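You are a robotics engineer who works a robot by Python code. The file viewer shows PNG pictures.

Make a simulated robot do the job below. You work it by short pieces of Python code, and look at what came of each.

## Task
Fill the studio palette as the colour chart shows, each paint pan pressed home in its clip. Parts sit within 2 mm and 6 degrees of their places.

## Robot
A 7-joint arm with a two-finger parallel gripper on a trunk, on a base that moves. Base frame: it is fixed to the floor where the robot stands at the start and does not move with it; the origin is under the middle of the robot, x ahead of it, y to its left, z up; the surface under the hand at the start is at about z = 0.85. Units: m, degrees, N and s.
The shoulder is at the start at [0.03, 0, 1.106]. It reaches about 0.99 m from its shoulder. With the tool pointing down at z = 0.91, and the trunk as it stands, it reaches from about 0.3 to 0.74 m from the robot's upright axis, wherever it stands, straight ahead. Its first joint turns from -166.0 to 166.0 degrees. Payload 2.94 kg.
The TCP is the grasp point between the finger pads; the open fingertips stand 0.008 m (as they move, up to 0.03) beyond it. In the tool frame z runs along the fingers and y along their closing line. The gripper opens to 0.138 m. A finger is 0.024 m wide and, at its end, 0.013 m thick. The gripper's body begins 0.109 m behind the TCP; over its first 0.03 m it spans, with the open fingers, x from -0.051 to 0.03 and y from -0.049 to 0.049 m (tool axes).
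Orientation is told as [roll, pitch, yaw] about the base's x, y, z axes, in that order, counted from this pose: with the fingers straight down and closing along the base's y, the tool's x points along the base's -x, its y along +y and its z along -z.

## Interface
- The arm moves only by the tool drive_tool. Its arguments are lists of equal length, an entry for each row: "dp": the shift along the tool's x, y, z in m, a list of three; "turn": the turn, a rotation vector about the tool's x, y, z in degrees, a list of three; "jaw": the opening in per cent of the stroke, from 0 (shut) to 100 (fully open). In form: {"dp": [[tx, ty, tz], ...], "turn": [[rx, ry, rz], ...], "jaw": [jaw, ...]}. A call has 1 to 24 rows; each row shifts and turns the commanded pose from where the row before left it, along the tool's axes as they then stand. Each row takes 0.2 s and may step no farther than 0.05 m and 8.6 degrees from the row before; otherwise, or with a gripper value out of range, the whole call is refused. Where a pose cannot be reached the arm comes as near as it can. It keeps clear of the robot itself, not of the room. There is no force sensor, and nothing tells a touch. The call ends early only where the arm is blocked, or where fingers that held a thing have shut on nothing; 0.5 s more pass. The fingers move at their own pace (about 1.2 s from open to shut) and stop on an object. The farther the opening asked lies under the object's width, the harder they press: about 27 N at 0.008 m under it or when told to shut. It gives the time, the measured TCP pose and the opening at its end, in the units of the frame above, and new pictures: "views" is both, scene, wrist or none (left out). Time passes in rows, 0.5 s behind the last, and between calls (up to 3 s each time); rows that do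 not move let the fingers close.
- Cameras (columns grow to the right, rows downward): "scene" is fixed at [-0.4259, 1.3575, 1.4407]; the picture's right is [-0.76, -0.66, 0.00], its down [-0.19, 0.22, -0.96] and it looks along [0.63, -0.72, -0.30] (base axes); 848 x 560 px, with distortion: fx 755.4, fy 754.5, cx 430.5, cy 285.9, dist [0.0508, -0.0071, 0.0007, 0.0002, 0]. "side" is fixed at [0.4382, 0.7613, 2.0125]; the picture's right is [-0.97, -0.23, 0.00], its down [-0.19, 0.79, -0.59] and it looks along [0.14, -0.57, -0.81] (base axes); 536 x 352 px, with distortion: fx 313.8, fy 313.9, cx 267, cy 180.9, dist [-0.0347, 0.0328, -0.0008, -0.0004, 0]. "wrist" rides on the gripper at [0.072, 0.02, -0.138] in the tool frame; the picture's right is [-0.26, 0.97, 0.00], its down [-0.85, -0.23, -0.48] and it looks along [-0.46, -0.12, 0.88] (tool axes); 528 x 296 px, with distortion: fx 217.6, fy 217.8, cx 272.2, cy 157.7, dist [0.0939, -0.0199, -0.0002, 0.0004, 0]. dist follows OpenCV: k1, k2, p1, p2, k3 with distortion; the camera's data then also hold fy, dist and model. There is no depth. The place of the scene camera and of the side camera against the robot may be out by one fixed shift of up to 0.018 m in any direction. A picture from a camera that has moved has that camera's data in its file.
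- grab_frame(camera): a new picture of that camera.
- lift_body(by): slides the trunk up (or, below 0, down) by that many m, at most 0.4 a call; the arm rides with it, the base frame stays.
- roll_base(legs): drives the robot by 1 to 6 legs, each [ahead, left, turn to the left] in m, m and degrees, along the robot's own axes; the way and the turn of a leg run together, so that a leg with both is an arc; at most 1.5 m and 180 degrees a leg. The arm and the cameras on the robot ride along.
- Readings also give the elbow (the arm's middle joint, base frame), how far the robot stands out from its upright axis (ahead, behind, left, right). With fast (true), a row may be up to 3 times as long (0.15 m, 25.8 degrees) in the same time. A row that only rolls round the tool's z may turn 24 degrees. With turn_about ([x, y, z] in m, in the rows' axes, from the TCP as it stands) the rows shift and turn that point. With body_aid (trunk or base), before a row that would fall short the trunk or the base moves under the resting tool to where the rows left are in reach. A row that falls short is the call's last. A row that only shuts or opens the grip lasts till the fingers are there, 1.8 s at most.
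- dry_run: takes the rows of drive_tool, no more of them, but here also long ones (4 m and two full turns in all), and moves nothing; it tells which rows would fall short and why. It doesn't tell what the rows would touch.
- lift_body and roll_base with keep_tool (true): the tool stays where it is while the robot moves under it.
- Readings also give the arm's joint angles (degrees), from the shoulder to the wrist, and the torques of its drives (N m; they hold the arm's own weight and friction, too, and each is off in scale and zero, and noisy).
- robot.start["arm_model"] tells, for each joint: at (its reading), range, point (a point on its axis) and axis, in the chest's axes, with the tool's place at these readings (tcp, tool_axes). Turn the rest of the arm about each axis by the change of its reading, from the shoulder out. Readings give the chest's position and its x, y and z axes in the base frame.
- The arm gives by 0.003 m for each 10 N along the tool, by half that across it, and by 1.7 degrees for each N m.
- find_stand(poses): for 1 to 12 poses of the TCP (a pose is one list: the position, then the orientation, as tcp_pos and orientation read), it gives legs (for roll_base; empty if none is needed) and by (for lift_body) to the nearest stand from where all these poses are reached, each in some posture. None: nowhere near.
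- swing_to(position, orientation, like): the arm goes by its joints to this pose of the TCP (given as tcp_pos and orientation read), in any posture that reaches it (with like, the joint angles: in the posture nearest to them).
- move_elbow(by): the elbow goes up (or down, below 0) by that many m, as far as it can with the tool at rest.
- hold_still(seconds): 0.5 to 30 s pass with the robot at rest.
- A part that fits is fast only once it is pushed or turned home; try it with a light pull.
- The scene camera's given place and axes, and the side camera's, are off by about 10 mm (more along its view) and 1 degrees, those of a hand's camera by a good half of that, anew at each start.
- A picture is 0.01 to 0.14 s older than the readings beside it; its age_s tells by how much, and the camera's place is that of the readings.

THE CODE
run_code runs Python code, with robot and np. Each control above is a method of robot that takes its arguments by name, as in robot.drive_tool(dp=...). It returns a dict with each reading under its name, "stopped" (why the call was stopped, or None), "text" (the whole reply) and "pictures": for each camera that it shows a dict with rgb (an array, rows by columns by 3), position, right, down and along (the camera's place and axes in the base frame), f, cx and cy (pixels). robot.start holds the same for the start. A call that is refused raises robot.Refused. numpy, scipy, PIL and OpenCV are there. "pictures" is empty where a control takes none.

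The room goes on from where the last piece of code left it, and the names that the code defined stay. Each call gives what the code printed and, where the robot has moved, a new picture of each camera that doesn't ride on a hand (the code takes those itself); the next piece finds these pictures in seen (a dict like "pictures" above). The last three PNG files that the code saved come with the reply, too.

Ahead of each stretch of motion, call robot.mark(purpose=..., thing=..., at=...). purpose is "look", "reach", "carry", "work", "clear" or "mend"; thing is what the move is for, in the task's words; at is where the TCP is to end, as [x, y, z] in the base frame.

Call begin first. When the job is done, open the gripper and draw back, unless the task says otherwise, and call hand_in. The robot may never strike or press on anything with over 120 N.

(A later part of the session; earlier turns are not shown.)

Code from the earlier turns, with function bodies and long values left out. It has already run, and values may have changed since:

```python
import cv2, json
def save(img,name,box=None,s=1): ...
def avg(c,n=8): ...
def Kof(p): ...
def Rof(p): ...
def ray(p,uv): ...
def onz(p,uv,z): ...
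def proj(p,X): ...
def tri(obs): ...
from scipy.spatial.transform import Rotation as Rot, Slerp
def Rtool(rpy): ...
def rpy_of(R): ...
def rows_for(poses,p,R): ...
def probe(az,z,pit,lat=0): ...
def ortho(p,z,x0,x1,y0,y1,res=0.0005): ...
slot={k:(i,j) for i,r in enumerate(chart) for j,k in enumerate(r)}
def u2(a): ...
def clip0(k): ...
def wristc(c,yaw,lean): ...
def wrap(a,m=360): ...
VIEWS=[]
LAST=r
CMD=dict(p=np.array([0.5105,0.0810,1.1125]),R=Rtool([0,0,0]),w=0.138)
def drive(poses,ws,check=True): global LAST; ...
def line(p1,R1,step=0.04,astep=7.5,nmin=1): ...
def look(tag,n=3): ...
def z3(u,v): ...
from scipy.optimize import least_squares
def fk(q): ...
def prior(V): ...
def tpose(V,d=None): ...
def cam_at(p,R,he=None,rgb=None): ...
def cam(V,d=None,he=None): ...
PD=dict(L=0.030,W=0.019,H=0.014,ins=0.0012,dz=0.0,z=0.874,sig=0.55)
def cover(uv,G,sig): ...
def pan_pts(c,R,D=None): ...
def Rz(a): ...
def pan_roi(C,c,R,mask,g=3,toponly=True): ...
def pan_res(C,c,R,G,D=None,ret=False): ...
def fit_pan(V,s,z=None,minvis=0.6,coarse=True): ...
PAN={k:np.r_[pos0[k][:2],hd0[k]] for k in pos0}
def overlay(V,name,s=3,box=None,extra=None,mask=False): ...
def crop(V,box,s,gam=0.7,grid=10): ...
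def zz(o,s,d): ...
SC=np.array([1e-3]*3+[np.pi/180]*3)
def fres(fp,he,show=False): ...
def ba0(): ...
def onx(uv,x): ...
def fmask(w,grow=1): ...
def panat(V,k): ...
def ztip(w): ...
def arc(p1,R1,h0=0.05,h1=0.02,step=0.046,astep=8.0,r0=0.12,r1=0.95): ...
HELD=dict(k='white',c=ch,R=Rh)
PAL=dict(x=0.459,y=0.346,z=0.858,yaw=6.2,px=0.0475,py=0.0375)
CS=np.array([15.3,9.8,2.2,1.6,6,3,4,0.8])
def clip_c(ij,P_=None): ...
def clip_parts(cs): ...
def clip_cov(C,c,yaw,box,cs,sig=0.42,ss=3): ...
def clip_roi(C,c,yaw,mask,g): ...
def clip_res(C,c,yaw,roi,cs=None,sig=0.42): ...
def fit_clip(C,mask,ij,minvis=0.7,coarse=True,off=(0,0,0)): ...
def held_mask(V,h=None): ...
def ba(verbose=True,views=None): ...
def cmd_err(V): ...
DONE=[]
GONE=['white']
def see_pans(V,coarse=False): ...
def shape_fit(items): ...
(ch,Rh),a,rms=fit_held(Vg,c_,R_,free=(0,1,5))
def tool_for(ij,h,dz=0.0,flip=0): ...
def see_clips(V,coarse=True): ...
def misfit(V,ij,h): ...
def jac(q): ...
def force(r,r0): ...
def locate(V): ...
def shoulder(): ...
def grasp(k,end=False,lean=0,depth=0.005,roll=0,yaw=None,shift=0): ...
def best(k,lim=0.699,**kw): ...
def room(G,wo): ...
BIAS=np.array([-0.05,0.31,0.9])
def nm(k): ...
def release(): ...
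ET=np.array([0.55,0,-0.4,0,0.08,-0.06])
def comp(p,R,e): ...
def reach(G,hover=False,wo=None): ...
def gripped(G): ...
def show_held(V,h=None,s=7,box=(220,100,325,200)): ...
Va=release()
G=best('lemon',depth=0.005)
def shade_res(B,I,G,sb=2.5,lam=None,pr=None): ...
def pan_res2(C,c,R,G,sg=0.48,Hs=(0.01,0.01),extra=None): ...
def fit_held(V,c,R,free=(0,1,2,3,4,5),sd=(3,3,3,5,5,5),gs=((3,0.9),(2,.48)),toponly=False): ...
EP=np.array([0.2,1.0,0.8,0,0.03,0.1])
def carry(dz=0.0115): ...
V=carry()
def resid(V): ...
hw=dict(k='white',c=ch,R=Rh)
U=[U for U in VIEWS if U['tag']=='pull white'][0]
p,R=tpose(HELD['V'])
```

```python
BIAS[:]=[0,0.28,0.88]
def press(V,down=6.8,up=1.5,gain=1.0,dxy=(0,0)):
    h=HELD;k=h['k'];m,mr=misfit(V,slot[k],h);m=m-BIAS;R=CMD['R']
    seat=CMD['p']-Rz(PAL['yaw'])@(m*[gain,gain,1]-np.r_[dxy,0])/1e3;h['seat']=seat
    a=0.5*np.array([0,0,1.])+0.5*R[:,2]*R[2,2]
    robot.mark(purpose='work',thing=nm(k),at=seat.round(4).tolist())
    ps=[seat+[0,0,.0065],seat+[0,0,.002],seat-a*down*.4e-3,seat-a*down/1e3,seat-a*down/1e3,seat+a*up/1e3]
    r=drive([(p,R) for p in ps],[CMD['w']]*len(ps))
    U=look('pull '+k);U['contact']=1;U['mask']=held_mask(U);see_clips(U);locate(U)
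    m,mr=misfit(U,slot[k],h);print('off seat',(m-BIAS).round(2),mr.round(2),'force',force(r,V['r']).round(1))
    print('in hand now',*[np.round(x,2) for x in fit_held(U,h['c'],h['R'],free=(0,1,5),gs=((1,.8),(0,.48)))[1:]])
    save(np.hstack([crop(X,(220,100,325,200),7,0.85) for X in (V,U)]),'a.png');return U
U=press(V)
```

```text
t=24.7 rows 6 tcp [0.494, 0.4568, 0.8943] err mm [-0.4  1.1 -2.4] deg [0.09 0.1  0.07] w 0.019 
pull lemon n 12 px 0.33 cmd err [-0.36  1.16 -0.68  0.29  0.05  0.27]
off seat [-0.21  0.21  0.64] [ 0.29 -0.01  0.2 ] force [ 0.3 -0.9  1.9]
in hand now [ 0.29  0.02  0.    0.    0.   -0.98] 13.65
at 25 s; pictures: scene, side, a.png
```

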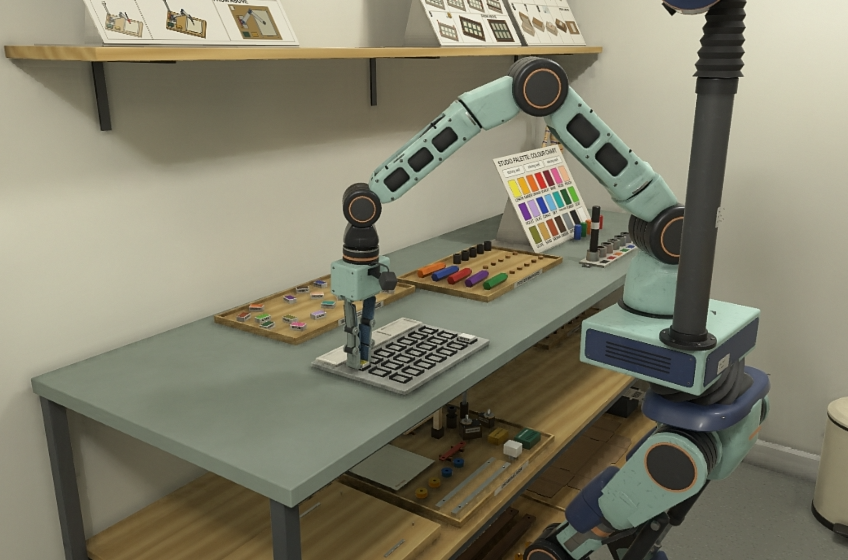

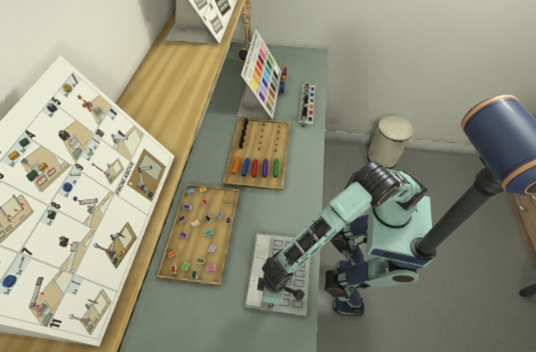

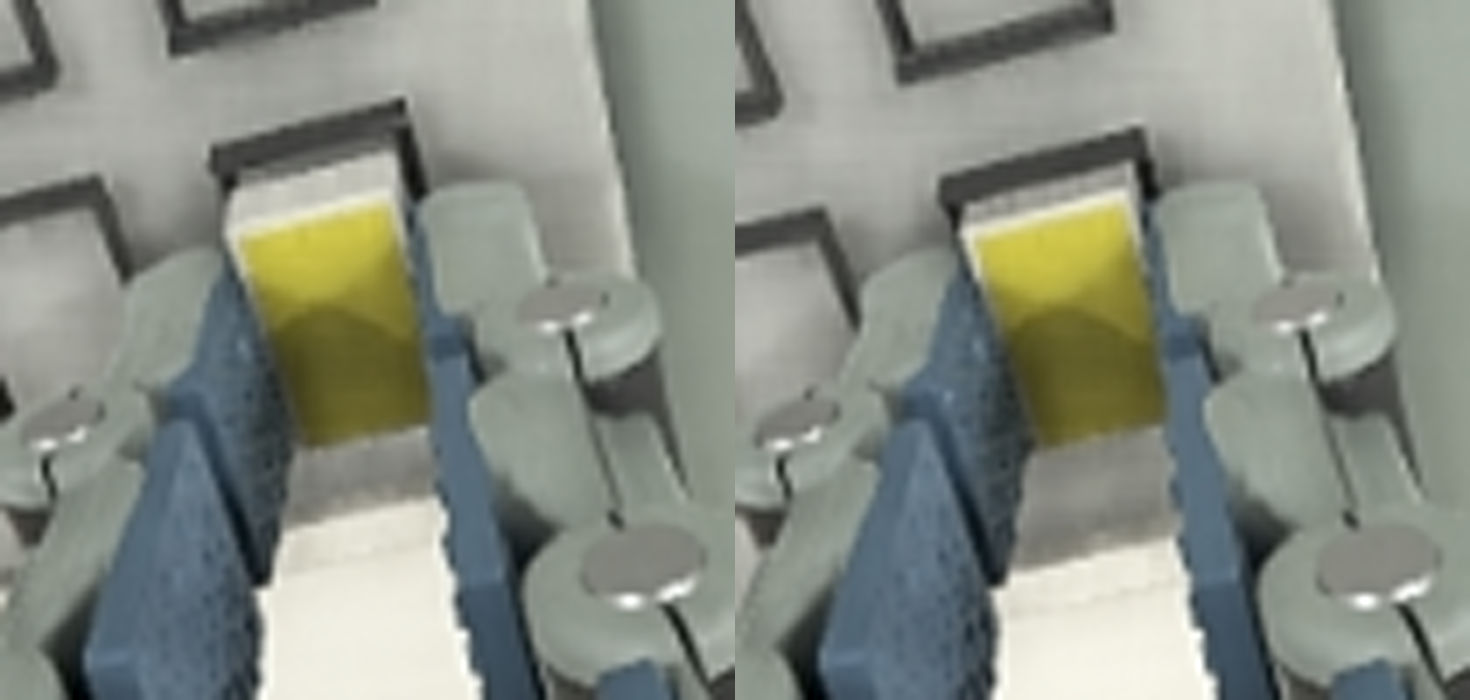

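```python
SEAT={}
def marks(V):
    X=[np.r_[PAN[k][:2],PD['z']] for k in V.get('pan',{})]+[clip_c(ij)+[0,0,.002] for ij in V.get('clip',{})]+[SEAT[k] for k in V.get('seat',{}) if k in SEAT]
    U=[f['uv'][0] for f in V.get('pan',{}).values()]+[f['uv'] for f in V.get('clip',{}).values()]+[f['uv'] for k,f in V.get('seat',{}).items() if k in SEAT]
    return np.array(X),np.array(U)
def locate(V,quiet=False):
    X,U=marks(V);ok=np.ones(len(X),bool)
    if len(X)==0: print(V['tag'],'no marks');return
    for it in range(4):
        o=least_squares(lambda d:np.r_[d/[.7,.7,.7,.1,.1,.1],((proj(cam(V,d*SC),X[ok])-U[ok])/0.1).ravel()],np.zeros(6),loss='soft_l1',f_scale=2)
        e=np.linalg.norm(proj(cam(V,o.x*SC),X)-U,axis=1)*ok
        if e.max()<0.3 or ok.sum()<4 or it==3: break
        ok[e>max(0.3,e.max()*.7)]=False
    V['d']=o.x*SC
    if not quiet: print(V['tag'],'n %d/%d'%(ok.sum(),len(X)),'px %.2f'%(np.std(o.fun[6:])*.1),'cmd err',cmd_err(V).round(2))
locate(V);locate(U);print(misfit(V,slot['lemon'],HELD)[0]-BIAS,misfit(U,slot['lemon'],HELD)[0]-BIAS)
def palview(tag,contact=True):
    U=look(tag+' '+HELD['k']);U['contact']=contact;U['mask']=held_mask(U);see_clips(U);locate(U);U['r']=LAST
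    m,mr=misfit(U,slot[HELD['k']],HELD);U['off']=m-BIAS;print('   off seat',U['off'].round(2),mr.round(2),'torques',LAST['joint torques']);return U
print(V['r']['joint torques'],LAST['joint torques'])
drive([(CMD['p']+[0,0,.0007],CMD['R'])],[CMD['w']]);U2=palview('pull2')
```

```text
over lemon n 12/13 px 0.04 cmd err [-0.09  0.97 -0.01  0.17  0.04  0.23]
pull lemon n 11/12 px 0.04 cmd err [-0.26  1.11 -0.94  0.23  0.05  0.25]
[-0.18540771  0.25528718  9.77546717] [-0.11908402  0.12666866  0.38105476]
[0.4, -14.24, -0.35, -7.47, -0.01, -0.04, -0.04] [-0.77, -13.35, -0.43, -6.94, -0.24, -0.39, 0.01]
t=24.9 rows 1 tcp [0.494, 0.4568, 0.8943] err mm [-0.4  1.1 -3.1] deg [0.09 0.1  0.07] w 0.019 
pull2 lemon n 12/13 px 0.06 cmd err [-0.32  1.14 -1.45  0.26  0.04  0.28]
   off seat [-0.17  0.17  0.57] [ 0.26 -0.01  0.21] torques [-0.74, -15.09, -0.11, -7.59, -0.19, 0.09, 0.02]
at 25 s; pictures: scene, side
```

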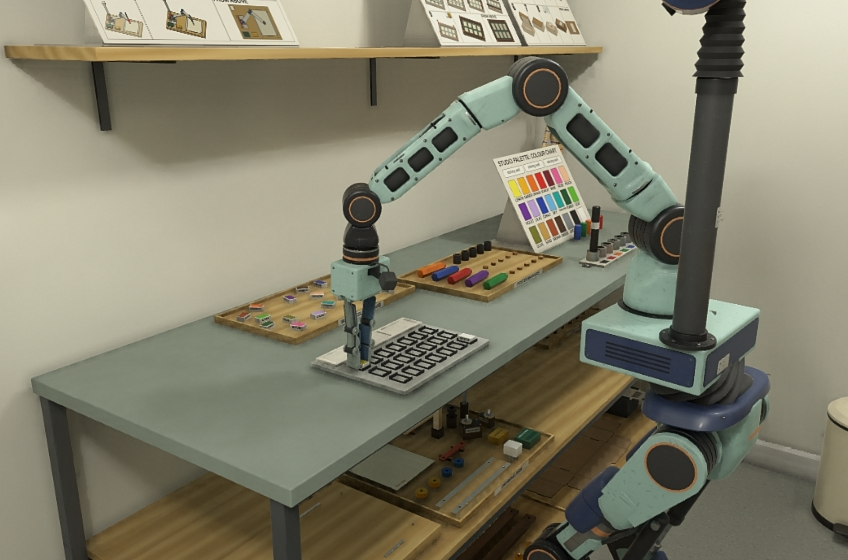

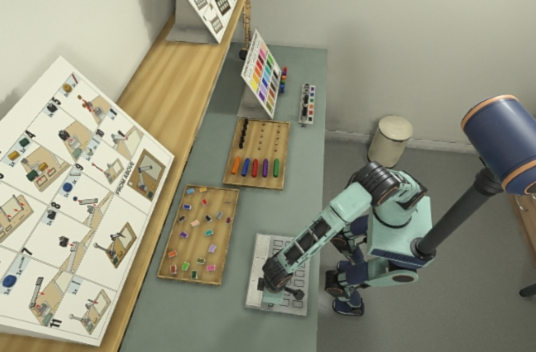

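```python
def rel(A,B):
    X=[];dU=[]
    for ij in A.get('clip',{}):
        if ij in B['clip']: X.append(clip_c(ij));dU.append(B['clip'][ij]['uv']-A['clip'][ij]['uv'])
    for k in A.get('seat',{}):
        if k in B.get('seat',{}): X.append(clip_c(slot[k])+[0,0,.01]);dU.append(B['seat'][k]['uv']-A['seat'][k]['uv'])
    p,R=tpose(A);u0=proj(cam_at(p,R),X);c=HELD['c']
    def f(d):
        R2=Rot.from_rotvec(d[3:],degrees=True).as_matrix()@R
        return np.r_[d/[2,2,2,.1,.1,.1],((proj(cam_at(p+R@c+d[:3]/1e3-R2@c,R2),X)-u0-dU)/0.05).ravel()]
    return least_squares(f,np.zeros(6),loss='cauchy',f_scale=2).x.round(2)
LAST=robot.hold_still(seconds=0.5);print(LAST['time_s'])
U3=palview('pull3');print(rel(U,U2),rel(U,U3))
```

```text
25.4
pull3 lemon n 11/12 px 0.04 cmd err [-0.29  1.12 -1.54  0.22  0.04  0.26]
   off seat [-0.14  0.14  0.48] [ 0.22 -0.01  0.2 ] torques [-0.11, -14.85, -0.44, -8.64, -0.1, 0.03, -0.06]
[-0.02  0.02  0.06 -0.01  0.03  0.02] [-0.03  0.01  0.1  -0.02  0.01  0.02]
at 25 s; pictures: scene, side
```

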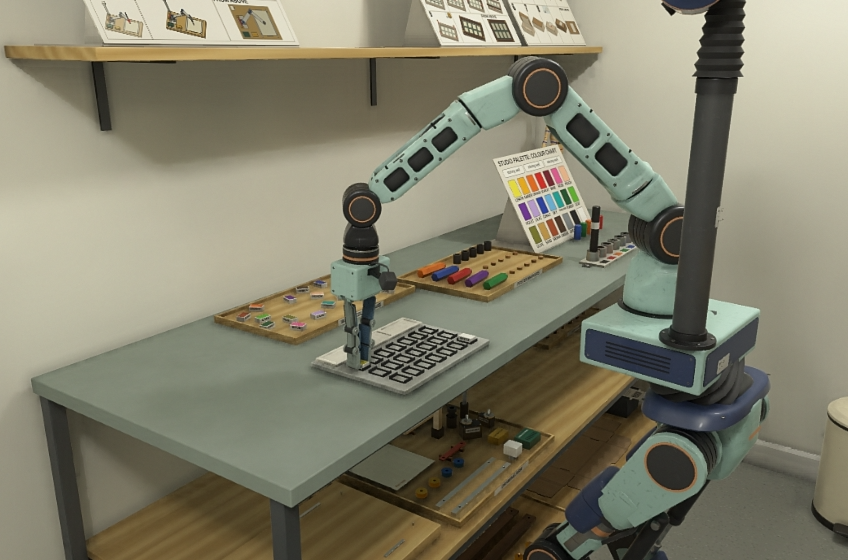

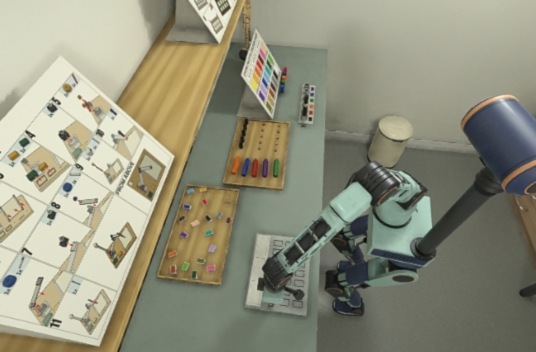

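```python
robot.mark(purpose='clear',thing=nm('lemon'),at=(CMD['p']+[0,0,.018]).round(4).tolist())
drive([(CMD['p'],CMD['R'])],[0.024]);U4=palview('open');print(rel(U3,U4))
```

```text
t=26.0 rows 1 tcp [0.4947, 0.4573, 0.8966] err mm [ 0.3  1.6 -0.8] deg [0.2  0.01 0.08] w 0.0242 
open lemon n 12/13 px 0.06 cmd err [-0.28  1.2   0.09  0.29 -0.    0.26]
   off seat [-0.11  0.24  2.11] [ 0.29 -0.06  0.2 ] torques [-0.24, -13.67, -0.04, -7.81, -0.08, 0.05, -0.07]
[ 0.07  0.05  1.45  0.02 -0.01  0.  ]
at 26 s; pictures: scene, side
```

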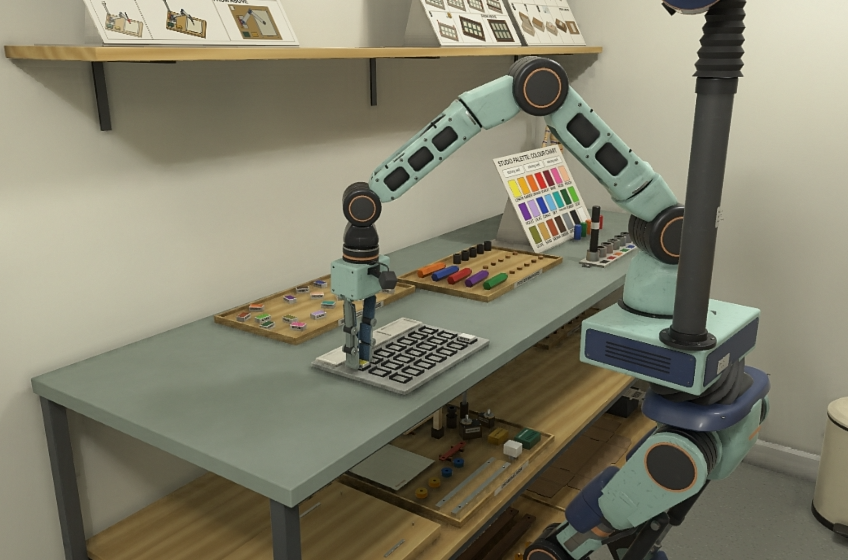

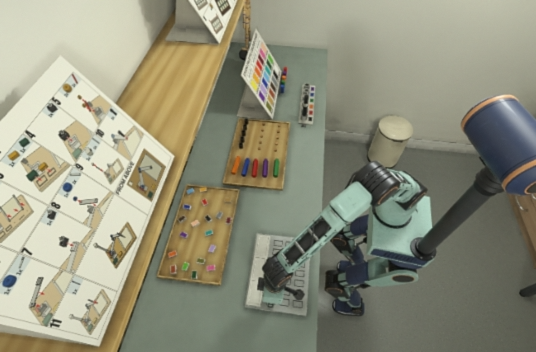

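```python
p,R=CMD['p'].copy(),CMD['R']
drive([(p+[0,0,.006],R),(p+[0,0,.018],R)],[0.024]*2);DONE.append('lemon');HELD.clear()
Va=look('after lemon');Va['mask']=fmask(Va['width'])
ET[:]=[0.5,0.3,-0.6,0,0.07,-0.04];EP[:]=[0.1,1.0,0.5,0.1,0.04,0.15]
G=best('peach',depth=0.0055);print(G['lean'],G['reach']);Vg=reach(G);print(LAST['joint angles'])
assert abs(LAST['width']-0.019)<0.0015
HELD['R']=HELD['R0'];HELD['c']=HELD['c']*[1,0,1]
V=carry()
save(np.hstack([show_held(Vg),show_held(V)]),'a.png');save(V['rgb'],'w.png',s=3)
```

```text
t=26.8 rows 2 tcp [0.4947, 0.4561, 0.9145] err mm [ 0.3  0.4 -0.9] deg [0.2  0.01 0.08] w 0.0242 
22 0.6959781691427807
t=30.3 rows 15 tcp [0.8646, 0.228, 0.8931] err mm [ 0.7  1.3 -0.9] deg [ 0.15 -0.06 -0.07] w 0.0192 
grip peach n 8/10 px 0.05 cmd err [-0.58  0.14  0.13  0.24  0.04  0.05]
pan before closing, tool frame [ 6.   -0.77 26.28]
lean 22.20 held [ 6.01 -0.48 26.28] fit shift [-0.01 -0.48  0.    0.    0.   -0.09] rms 8.0
[-3.8, 69.2, 15.0, 36.7, 0.6, 57.8, -41.7]
t=33.0 rows 11 tcp [0.5114, 0.2355, 0.9077] err mm [-0.9  1.3 -0.1] deg [ 0.02 -0.07  0.22] w 0.0192 
over peach n 7/7 px 0.06 cmd err [ 0.07  1.49 -0.26 -0.02 -0.08  0.18]
off seat [0.07 0.43 9.86] [-0.13 -0.11  0.03] q [-51.3, 18.3, -22.9, 131.7, -11.9, 11.4, 36.1]
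in hand now [0.1  0.67 0.   0.   0.   0.49] 13.16
at 33 s; pictures: scene, side, a.png, w.png
```

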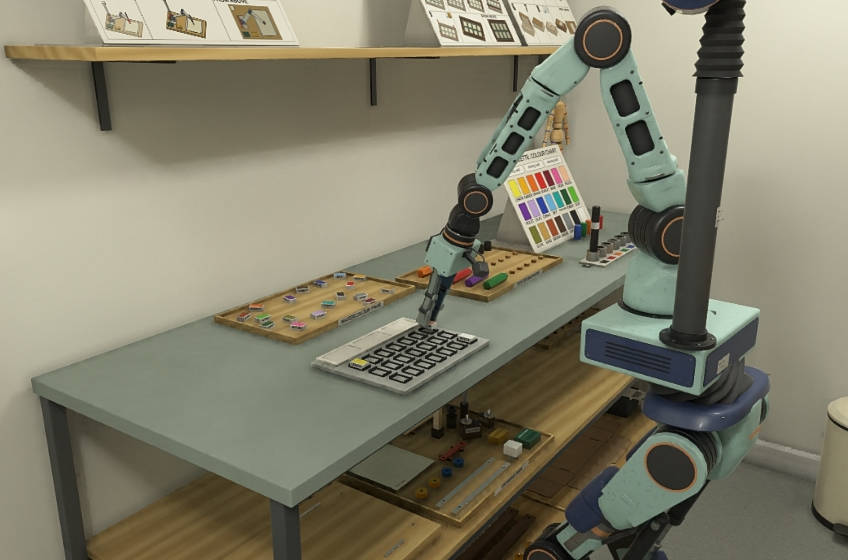

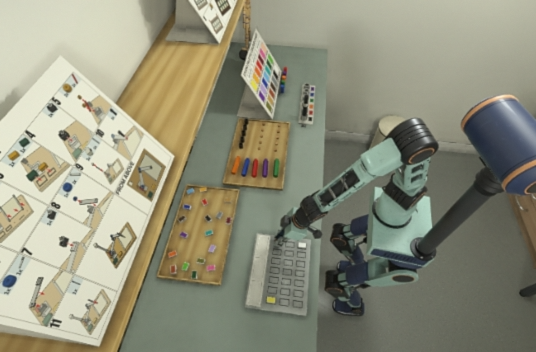

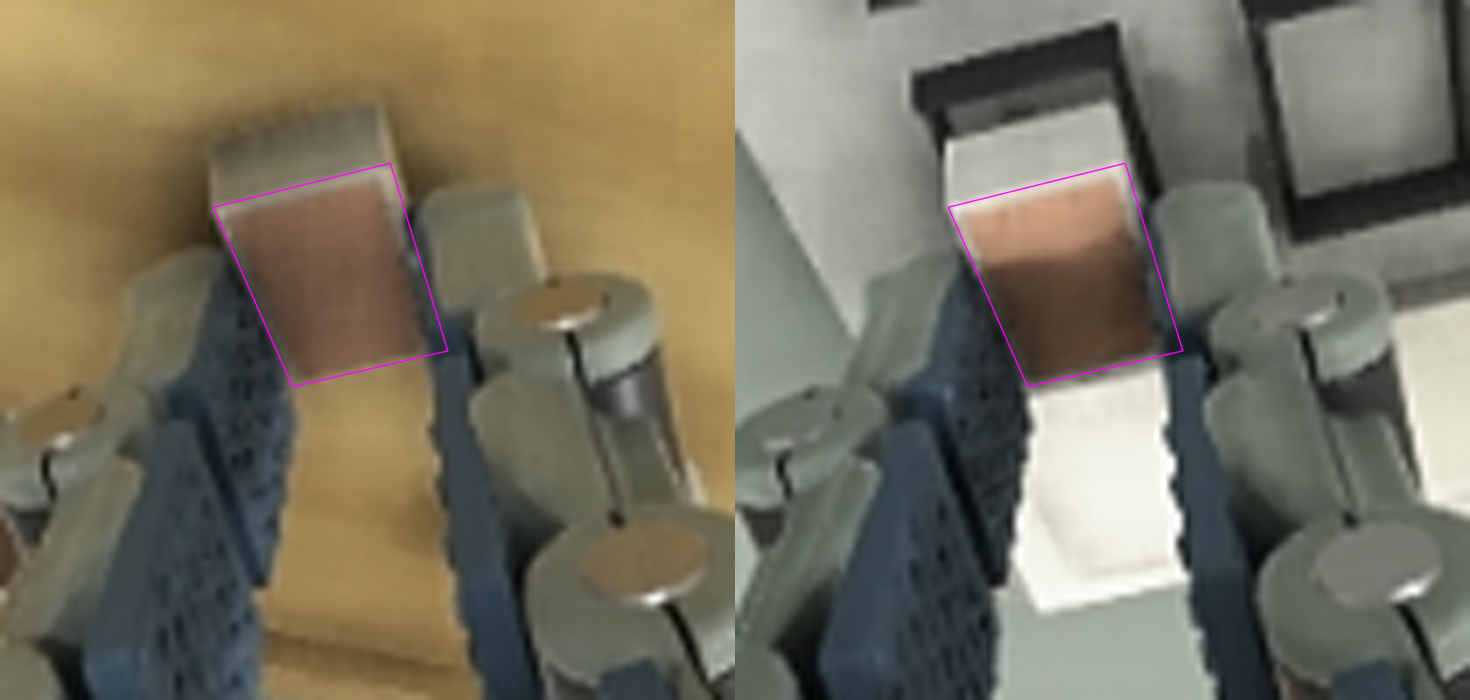

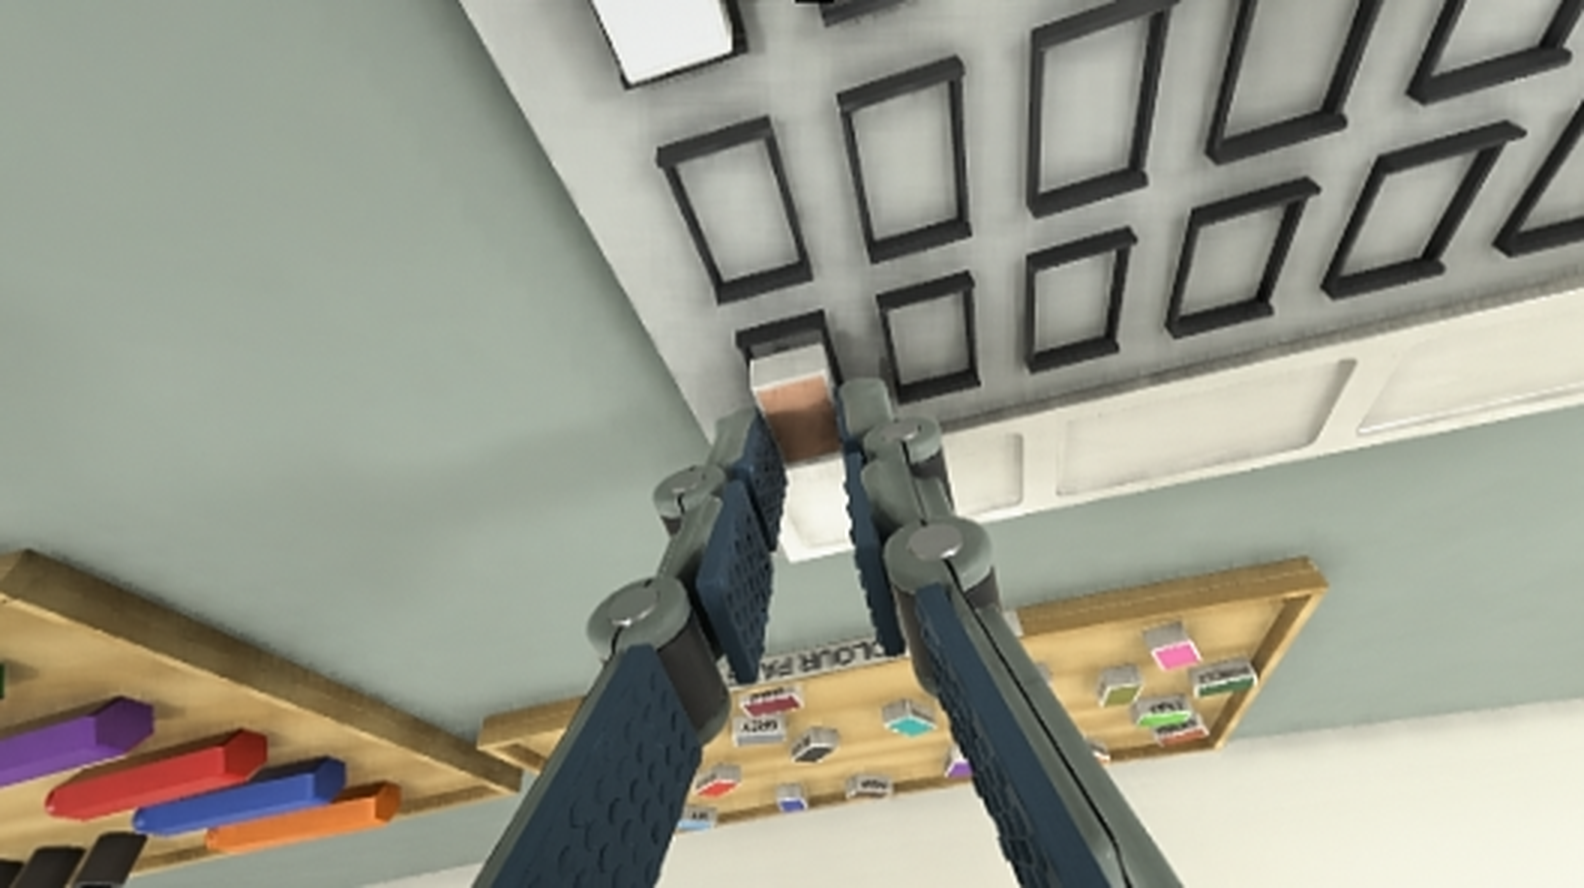

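```python
BIAS[:]=[0,0,1.0];YH=-0.00035;HELD['c'][1]=YH
def press(V,down=6.8,dxy=(0,0)):
    h=HELD;k=h['k'];m,mr=misfit(V,slot[k],h);m=m-BIAS;R=CMD['R']
    seat=CMD['p']-Rz(PAL['yaw'])@(m-np.r_[dxy,0])/1e3;h['seat']=seat
    a=0.5*np.array([0,0,1.])+0.5*R[:,2]*R[2,2];h['a']=a
    robot.mark(purpose='work',thing=nm(k),at=seat.round(4).tolist())
    ps=[seat+[0,0,.006],seat+[0,0,.002],seat-a*down*.45e-3,seat-a*down/1e3,seat-a*down/1e3]
    r=drive([(p,R) for p in ps],[CMD['w']]*len(ps))
    U=palview('press');print('   force',force(r,V['r']).round(1));return U
def pull(V,U,up=1.5):
    h=HELD;p=h['seat']+Rz(PAL['yaw'])@(U['off']*[.7,.7,1])/1e3+h['a']*up/1e3;R=CMD['R']
    r=drive([(p,R)]*3,[CMD['w']]*3)
    U2=palview('pull');d=rel(U,U2);print('   moved under pull',d,'force',force(r,V['r']).round(1),'HOLDS' if d[2]<0.35 else 'LOOSE?')
    save(np.hstack([crop(X,(232,100,312,185),6,0.85) for X in (V,U,U2)]),'a.png');U2['moved']=d;return U2
U=press(V)
if abs(U['off'][2])<1.0: U2=pull(V,U)
else: save(crop(U,(220,100,325,200),7,.85),'a.png')
```

```text
t=34.1 rows 5 tcp [0.5125, 0.2355, 0.8985] err mm [-1.   1.6  6.7] deg [ 0.22 -0.25  0.29] w 0.0192 
press peach n 7/7 px 0.07 cmd err [-1.02  1.24  5.99  0.18 -0.22  0.28]
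   off seat [ 0.15 -0.06 -0.05] [ 0.06 -0.27  0.13] torques [-0.04, -4.96, -0.75, -2.16, -0.12, 0.28, 0.04]
   force [3.5 1.8 7. ]
t=34.8 rows 3 tcp [0.5126, 0.2355, 0.8985] err mm [ 0.5  1.7 -0.9] deg [ 0.11 -0.06  0.25] w 0.0192 
pull peach n 7/7 px 0.07 cmd err [ 0.41  1.45 -1.73  0.12 -0.1   0.27]
   off seat [ 0.2  -0.05 -0.13] [ 0.   -0.15  0.12] torques [0.04, -8.74, -0.9, -6.36, -0.18, -0.46, -0.06]
   moved under pull [ 0.07  0.03 -0.08 -0.06  0.09 -0.01] force [ 1.2  0.4 -1.2] HOLDS
at 35 s; pictures: scene, side, a.png
```

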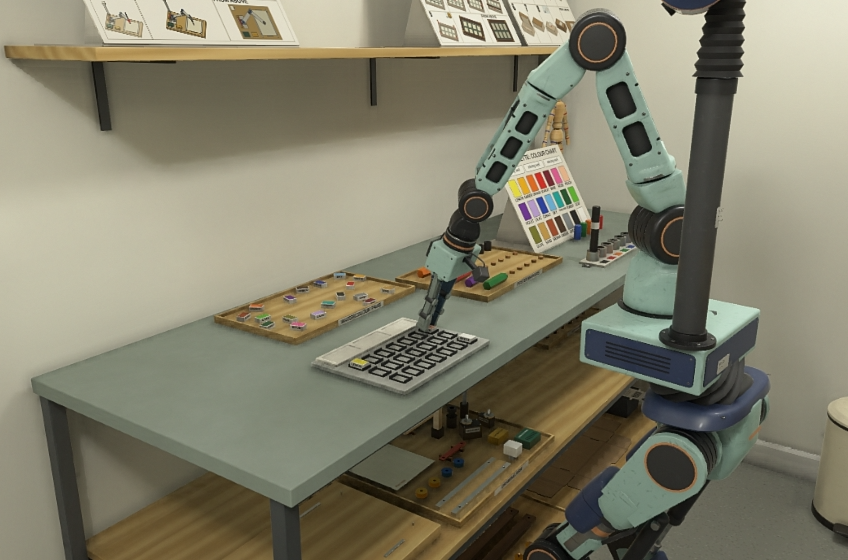

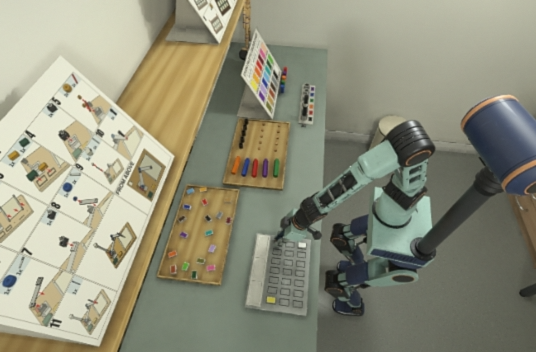

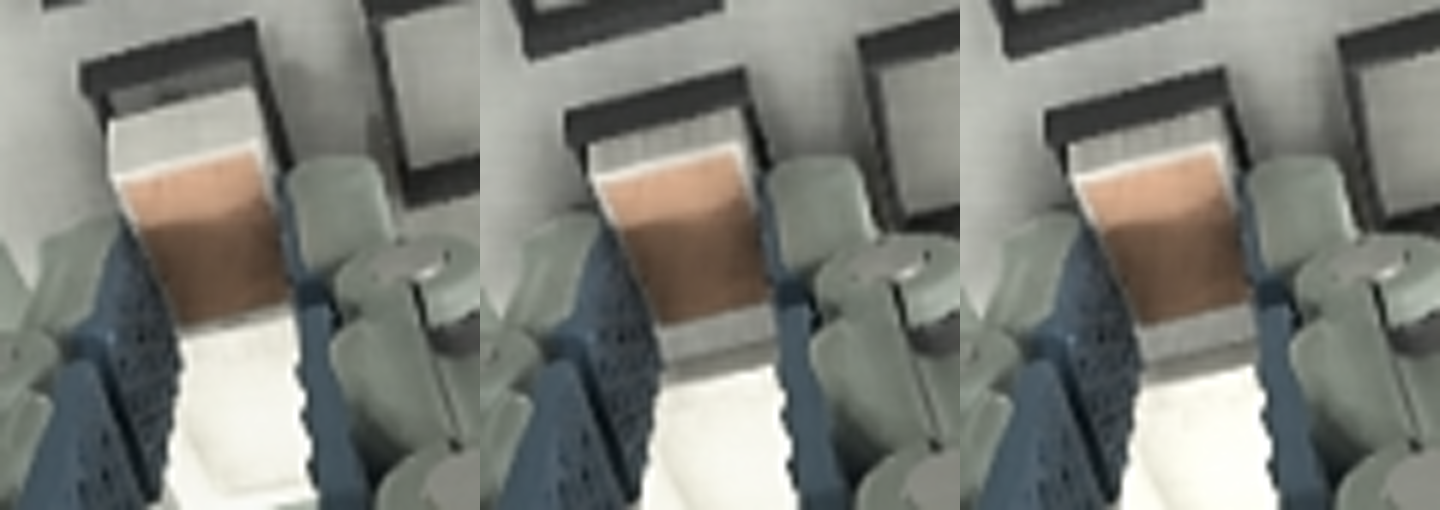

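```python
Va=release()
def planned_hold(G):
    return dict(k=G['k'],c=G['R'].T@(np.r_[PAN[G['k']][:2],PD['z']]-G['p']),R=Rtool([0,-G['lean'],0]).T@Rz(-90 if G['end'] else 0),flip=G.get('flip',0))
def dry(G):
    p,R=tool_for(slot[G['k']],planned_hold(G));up=np.array([0,0,.03])
    ps=[(CMD['p']+up/2,CMD['R']),(G['p']+up,G['R']),(G['p'],G['R']),(G['p']+up,G['R']),(p+up,R),(p-up/4,R)]
    dp,tn=rows_for(ps,CMD['p'],CMD['R'])
    return robot.dry_run(dp=dp,turn=tn,jaw=[20]*6)['text'][:200]+' | wrist %.3f'%np.linalg.norm(p-R@[0,0,.272]-shoulder())
for k in ['violet','sky','umber','cobalt','orange','amber','red']:
    G=best(k,lim=0.702,depth=.0055);print(k,G['lean'],dry(G))
for k in ['leaf','sienna','forest','wine']:
    for fl in (0,180):
        G=best(k,lim=0.702,depth=.0035,end=True);G['flip']=fl;print(k,fl,G['lean'],dry(G))
def fit_seated(C,mask,k,minvis=0.75):
    c0=clip_c(slot[k]);c=SEAT.get(k,c0+[0,0,.011]).copy();R=Rz(PAL['yaw']);off=c-c0
    for g,sg in ((3,1.0),(2,.48)):
        G,vis=pan_roi(C,c,R,mask,g)
        if vis<minvis or len(G)<100: return None
        lo=G.min(0)-2;box=(*lo,*(G.max(0)+3))
        def f(a):
            cc=c+np.r_[a-1,0]/1e3
            ex=clip_cov(C,cc-off,PAL['yaw'],box,CS,sg)[G[:,1]-lo[1],G[:,0]-lo[0]]
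            return pan_res2(C,cc,R,G,sg,(0.008,0.005),ex)
        o=least_squares(f,np.ones(2),diff_step=1e-2,loss='soft_l1',f_scale=8,max_nfev=15,xtol=1e-3);c=c+np.r_[o.x-1,0]/1e3
    return dict(c=c,uv=proj(C,c)[0],rms=np.sqrt(np.mean(o.fun[:len(G)]**2)),vis=vis)
def see_clips(V,coarse=True):
    V['clip']={};V['seat']={};C=cam(V);V.setdefault('done',list(DONE))
    occ=np.zeros((296,528),np.uint8)
    for k in V['done']:
        uv=proj(C,pan_pts(clip_c(slot[k])+[0,0,.011],Rz(PAL['yaw'])))
        if uv.min()>-9e3: cv2.fillConvexPoly(occ,cv2.convexHull(np.round(uv).astype(np.int32)),1)
    occ=cv2.dilate(occ,np.ones((5,5),np.uint8))>0
    for k,ij in slot.items():
        if k in V['done']:
            f=fit_seated(C,V['mask'],k)
            if f: V['seat'][k]=f
        elif not (V['tag'].endswith(' '+k) and not V['tag'].startswith('over')):
            f=fit_clip(C,V['mask']|occ,ij,coarse=coarse)
            if f: V['clip'][ij]=f
for U in VIEWS:
    if U['tag'].startswith('after'):
        k=U['tag'].split()[1];U['done']=DONE[:DONE.index(k)+1];see_clips(U);locate(U)
        print({k:((Rz(PAL['yaw']).T@(onz(cam(U),[f['uv']],PAL['z']+.011)[0]-clip_c(slot[k])))*1e3).round(2).tolist()+[round(f['rms'])] for k,f in U['seat'].items()})
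```

```text
t=36.3 rows 3 tcp [0.5125, 0.2352, 0.9178] err mm [0.4 1.4 0.4] deg [ 0.11 -0.06  0.25] w 0.0244 
violet 29 every row is in reach | wrist 0.439
sky 46 every row is in reach | wrist 0.307
umber 47 every row is in reach | wrist 0.283
cobalt 27 every row is in reach | wrist 0.385
orange 35 every row is in reach | wrist 0.392
amber 19 every row is in reach | wrist 0.471
red 22 every row is in reach | wrist 0.411
leaf 0 27 every row is in reach | wrist 0.379
leaf 180 27 every row is in reach | wrist 0.466
sienna 0 34 every row is in reach | wrist 0.356
sienna 180 34 every row is in reach | wrist 0.560
forest 0 19 every row is in reach | wrist 0.391
forest 180 19 every row is in reach | wrist 0.467
wine 0 0 every row is in reach | wrist 0.481
wine 180 0 every row is in reach | wrist 0.481
after white n 11/11 px 0.03 cmd err [-0.35  0.81 -0.4   0.13 -0.08  0.15]
{'white': [0.0, -0.16, 11.0, 10]}
after lemon n 13/14 px 0.07 cmd err [-0.23  1.18  0.03  0.37 -0.06  0.27]
{'lemon': [-0.06, -0.06, 11.0, 10]}
after peach n 7/7 px 0.05 cmd err [-0.26  0.9   0.3   0.11 -0.08  0.24]
{'peach': [-0.07, -0.05, 11.0, 12]}
at 36 s; pictures: scene, side
```

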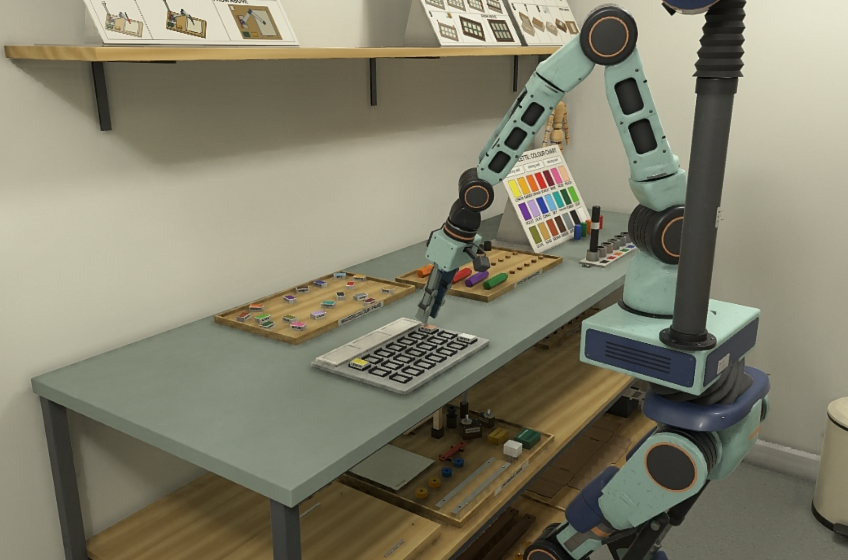

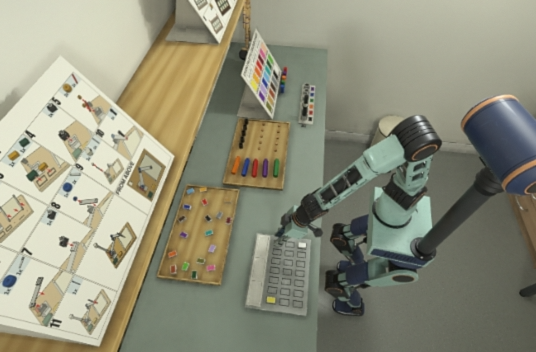

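```python
def set_seats():
    for k in slot: SEAT[k]=clip_c(slot[k])+[0,0,.011]
set_seats()
def fetch(G):
    print(G['k'],'yaw %.1f lean %d'%(G['yaw'],G['lean']),room(G,G['w']+.010))
    Vg=reach(G);print(LAST['joint angles']);return take(Vg)
def take(Vg):
    h=HELD;assert abs(LAST['width']-h['w'])<0.0015
    save(show_held(Vg),'a.png');assert np.linalg.norm(h['c']-h['c0'])<0.0013
    h['R']=h['R0'];h['c']=(h['c']+h['c0'])/2;h['c'][1]=YH
    V=carry();save(np.hstack([show_held(Vg),show_held(V)]),'a.png');return V
V=fetch(best('violet',lim=.701,depth=.0055))
```

```text
violet yaw -10.7 lean 29 rim 38.9 pan 34.6 umber
t=40.3 rows 14 tcp [0.8851, 0.2923, 0.8928] err mm [-1.   1.4 -1. ] deg [-0.04 -0.13 -0.05] w 0.0194 
grip violet n 7/7 px 0.08 cmd err [-0.19  1.09 -0.63  0.05 -0.19  0.02]
pan before closing, tool frame [ 6.7  -0.7  25.64]
lean 29.24 held [ 6.86 -0.28 25.55] fit shift [-0.18 -0.28  0.    0.    0.   -0.58] rms 9.8
[-27.3, 72.5, -17.4, 32.8, 0.0, 51.2, 36.2]
t=43.4 rows 13 tcp [0.4391, 0.4505, 0.9071] err mm [-1.8  0.   0.2] deg [-0.08  0.07 -0.14] w 0.0194 
over violet n 14/15 px 0.05 cmd err [-1.9   0.93 -0.67 -0.1  -0.06 -0.09]
off seat [-1.97  0.01  9.34] [-0.21 -0.08 -0.24] q [-94.2, 34.5, -38.1, 115.0, -12.3, 21.2, 69.6]
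in hand now [-0.08  0.05  0.    0.    0.   -0.61] 8.98
at 43 s; pictures: scene, side, a.png
```

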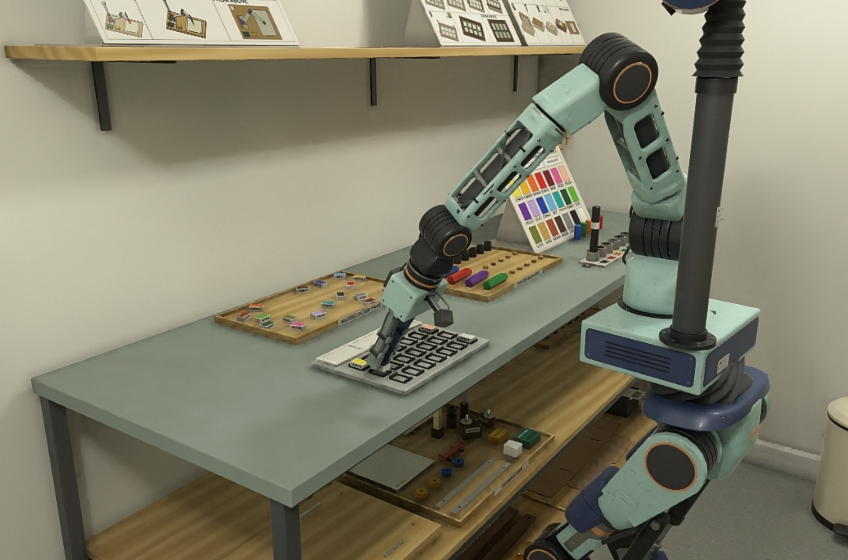

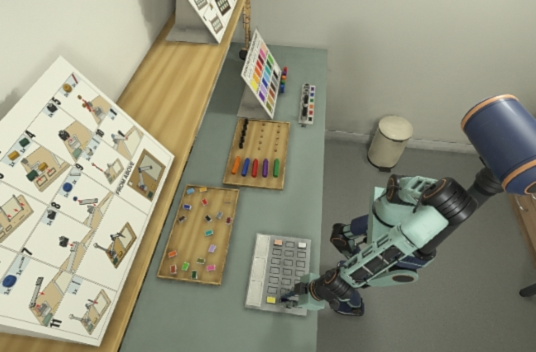

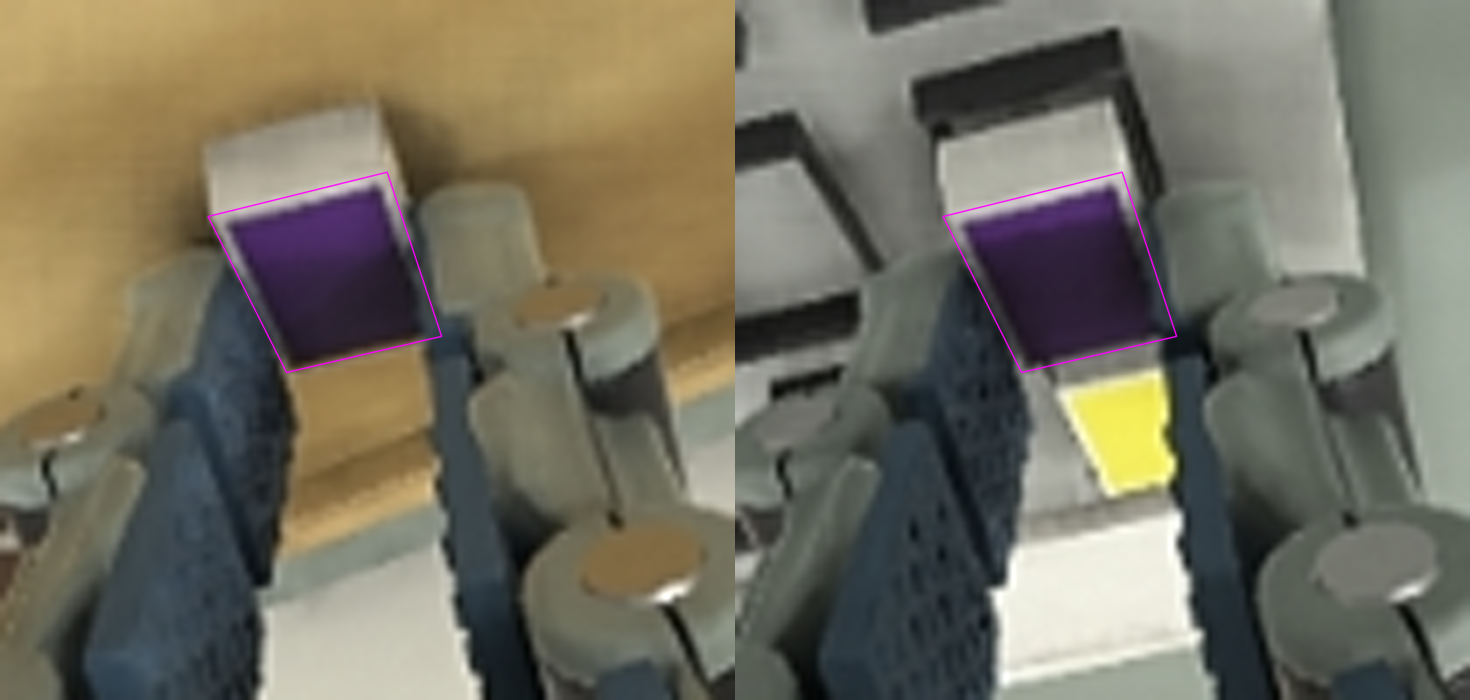

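```python
def seat_it(V,**kw):
    global U,U2
    U=press(V,**kw);U2=None
    if abs(U['off'][2])<0.9: U2=pull(V,U);return U2['moved'][2]<0.35
    save(np.hstack([crop(X,(220,100,325,200),7,.85) for X in (V,U)]),'a.png');print('NOT HOME');return False
ok=seat_it(V)
```

```text
t=44.4 rows 5 tcp [0.4418, 0.4512, 0.897] err mm [-2.5  0.4  5.5] deg [ 0.01  0.08 -0.19] w 0.0194 
press violet n 12/13 px 0.05 cmd err [-3.48  0.71  5.41  0.11  0.01 -0.07]
   off seat [-0.16  0.04  0.08] [ 0.   -0.03 -0.22] torques [0.9, -6.28, -2.69, -3.8, -0.1, -0.71, 0.02]
   force [-4.2 -1.4 11.5]
t=45.1 rows 3 tcp [0.4419, 0.4512, 0.897] err mm [-0.5  0.5 -1.9] deg [ 0.01  0.08 -0.19] w 0.0194 
pull violet n 12/13 px 0.04 cmd err [-1.6   0.89 -1.93 -0.02  0.05 -0.08]
   off seat [-0.18 -0.    0.13] [-0.12  0.02 -0.23] torques [1.05, -10.89, -5.08, -6.68, -0.84, -0.65, -0.02]
   moved under pull [ 0.01 -0.04  0.02 -0.14  0.04 -0.02] force [-3.2 -0.  -1.2] HOLDS
at 45 s; pictures: scene, side, a.png
```

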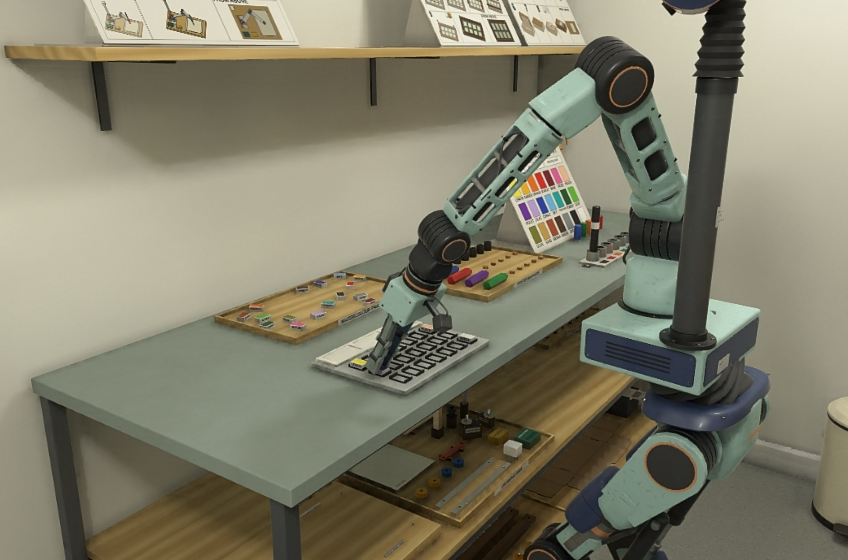

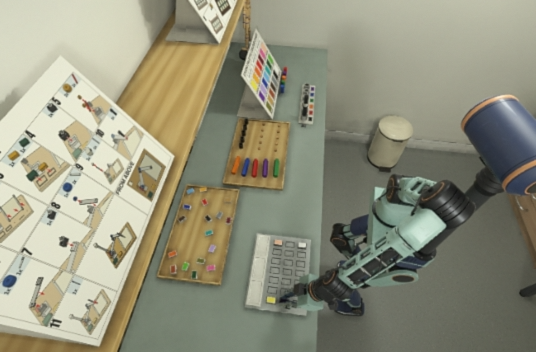

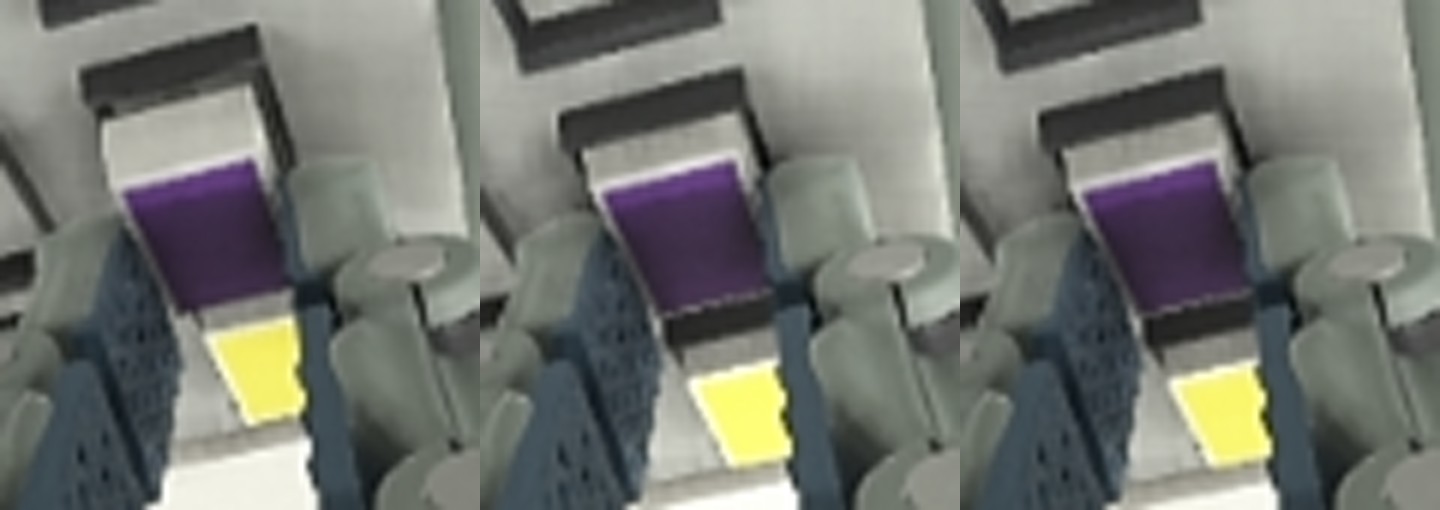

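```python
def finish():
    k=HELD['k'];Va=release();see_clips(Va);f=Va['seat'].pop(k,None);locate(Va,True)
    if f: print(k,'seated off by',((Rz(PAL['yaw']).T@(onz(cam(Va),[f['uv']],PAL['z']+.011)[0]-SEAT[k]))*1e3).round(2)[:2],'| free cmd err',cmd_err(Va)[:3].round(2),'pulled',cmd_err(U2)[:3].round(2))
    return Va
finish()
ba(False,views=[X for X in VIEWS if not X.get('contact') and not X['tag'].startswith('after')]);set_seats()
G=best('sky',lim=.702,depth=.0058);print(PAN['sky'],G['lean'],room(G,.028))
Vh=reach(G,hover=True,wo=.028);print(LAST['joint angles'],{k:(panat(Vh,k)-PAN[k]).round(4) for k in Vh['pan']})
save(Vh['rgb'],'w.png',s=3)
```

```text
t=46.3 rows 3 tcp [0.4423, 0.4504, 0.9163] err mm [-0.1 -0.3 -0.6] deg [-0.08  0.07  0.36] w 0.0243 
violet seated off by [-0.05  0.08] | free cmd err [-0.84  0.98 -1.05] pulled [-1.6   0.89 -1.93]
he,z,pal [ -1.7    1.53   9.8   -0.24  -0.07   0.6  867.55 459.   341.12 860.42   5.77  46.99  37.04] 
 sd [0.23 0.12 0.48 0.03 0.03 0.03 0.51 0.31 0.22 0.53 0.04 0.05 0.04] fp [11.67  0.33  8.12 29.57]
[ 0.94306649  0.0855004  46.69892776] 46 rim 4.3 pan 25.2 amber
t=50.2 rows 16 tcp [0.9333, 0.0774, 0.9032] err mm [-0.8  1.2 -0.7] deg [ 0.03 -0.05  0.09] w 0.0284 
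hover sky n 5/7 px 0.04 cmd err [-0.79  0.68 -1.11  0.07 -0.15  0.12]
[24.3, 83.9, 64.4, 33.9, -27.3, 49.6, -57.3] {'sky': array([-0.0001,  0.    ,  1.599 ]), 'amber': array([ 0.    , -0.    , -0.0039]), 'red': array([0.    , 0.0001, 0.0955]), 'cobalt': array([-0.    , -0.0002,  0.3041]), 'umber': array([ 0.    , -0.    , -0.2264]), 'orange': array([ 0.0004, -0.0016,  1.1805]), 'sienna': array([-0.0017, -0.0019, -0.3114])}
at 50 s; pictures: scene, side, w.png
```

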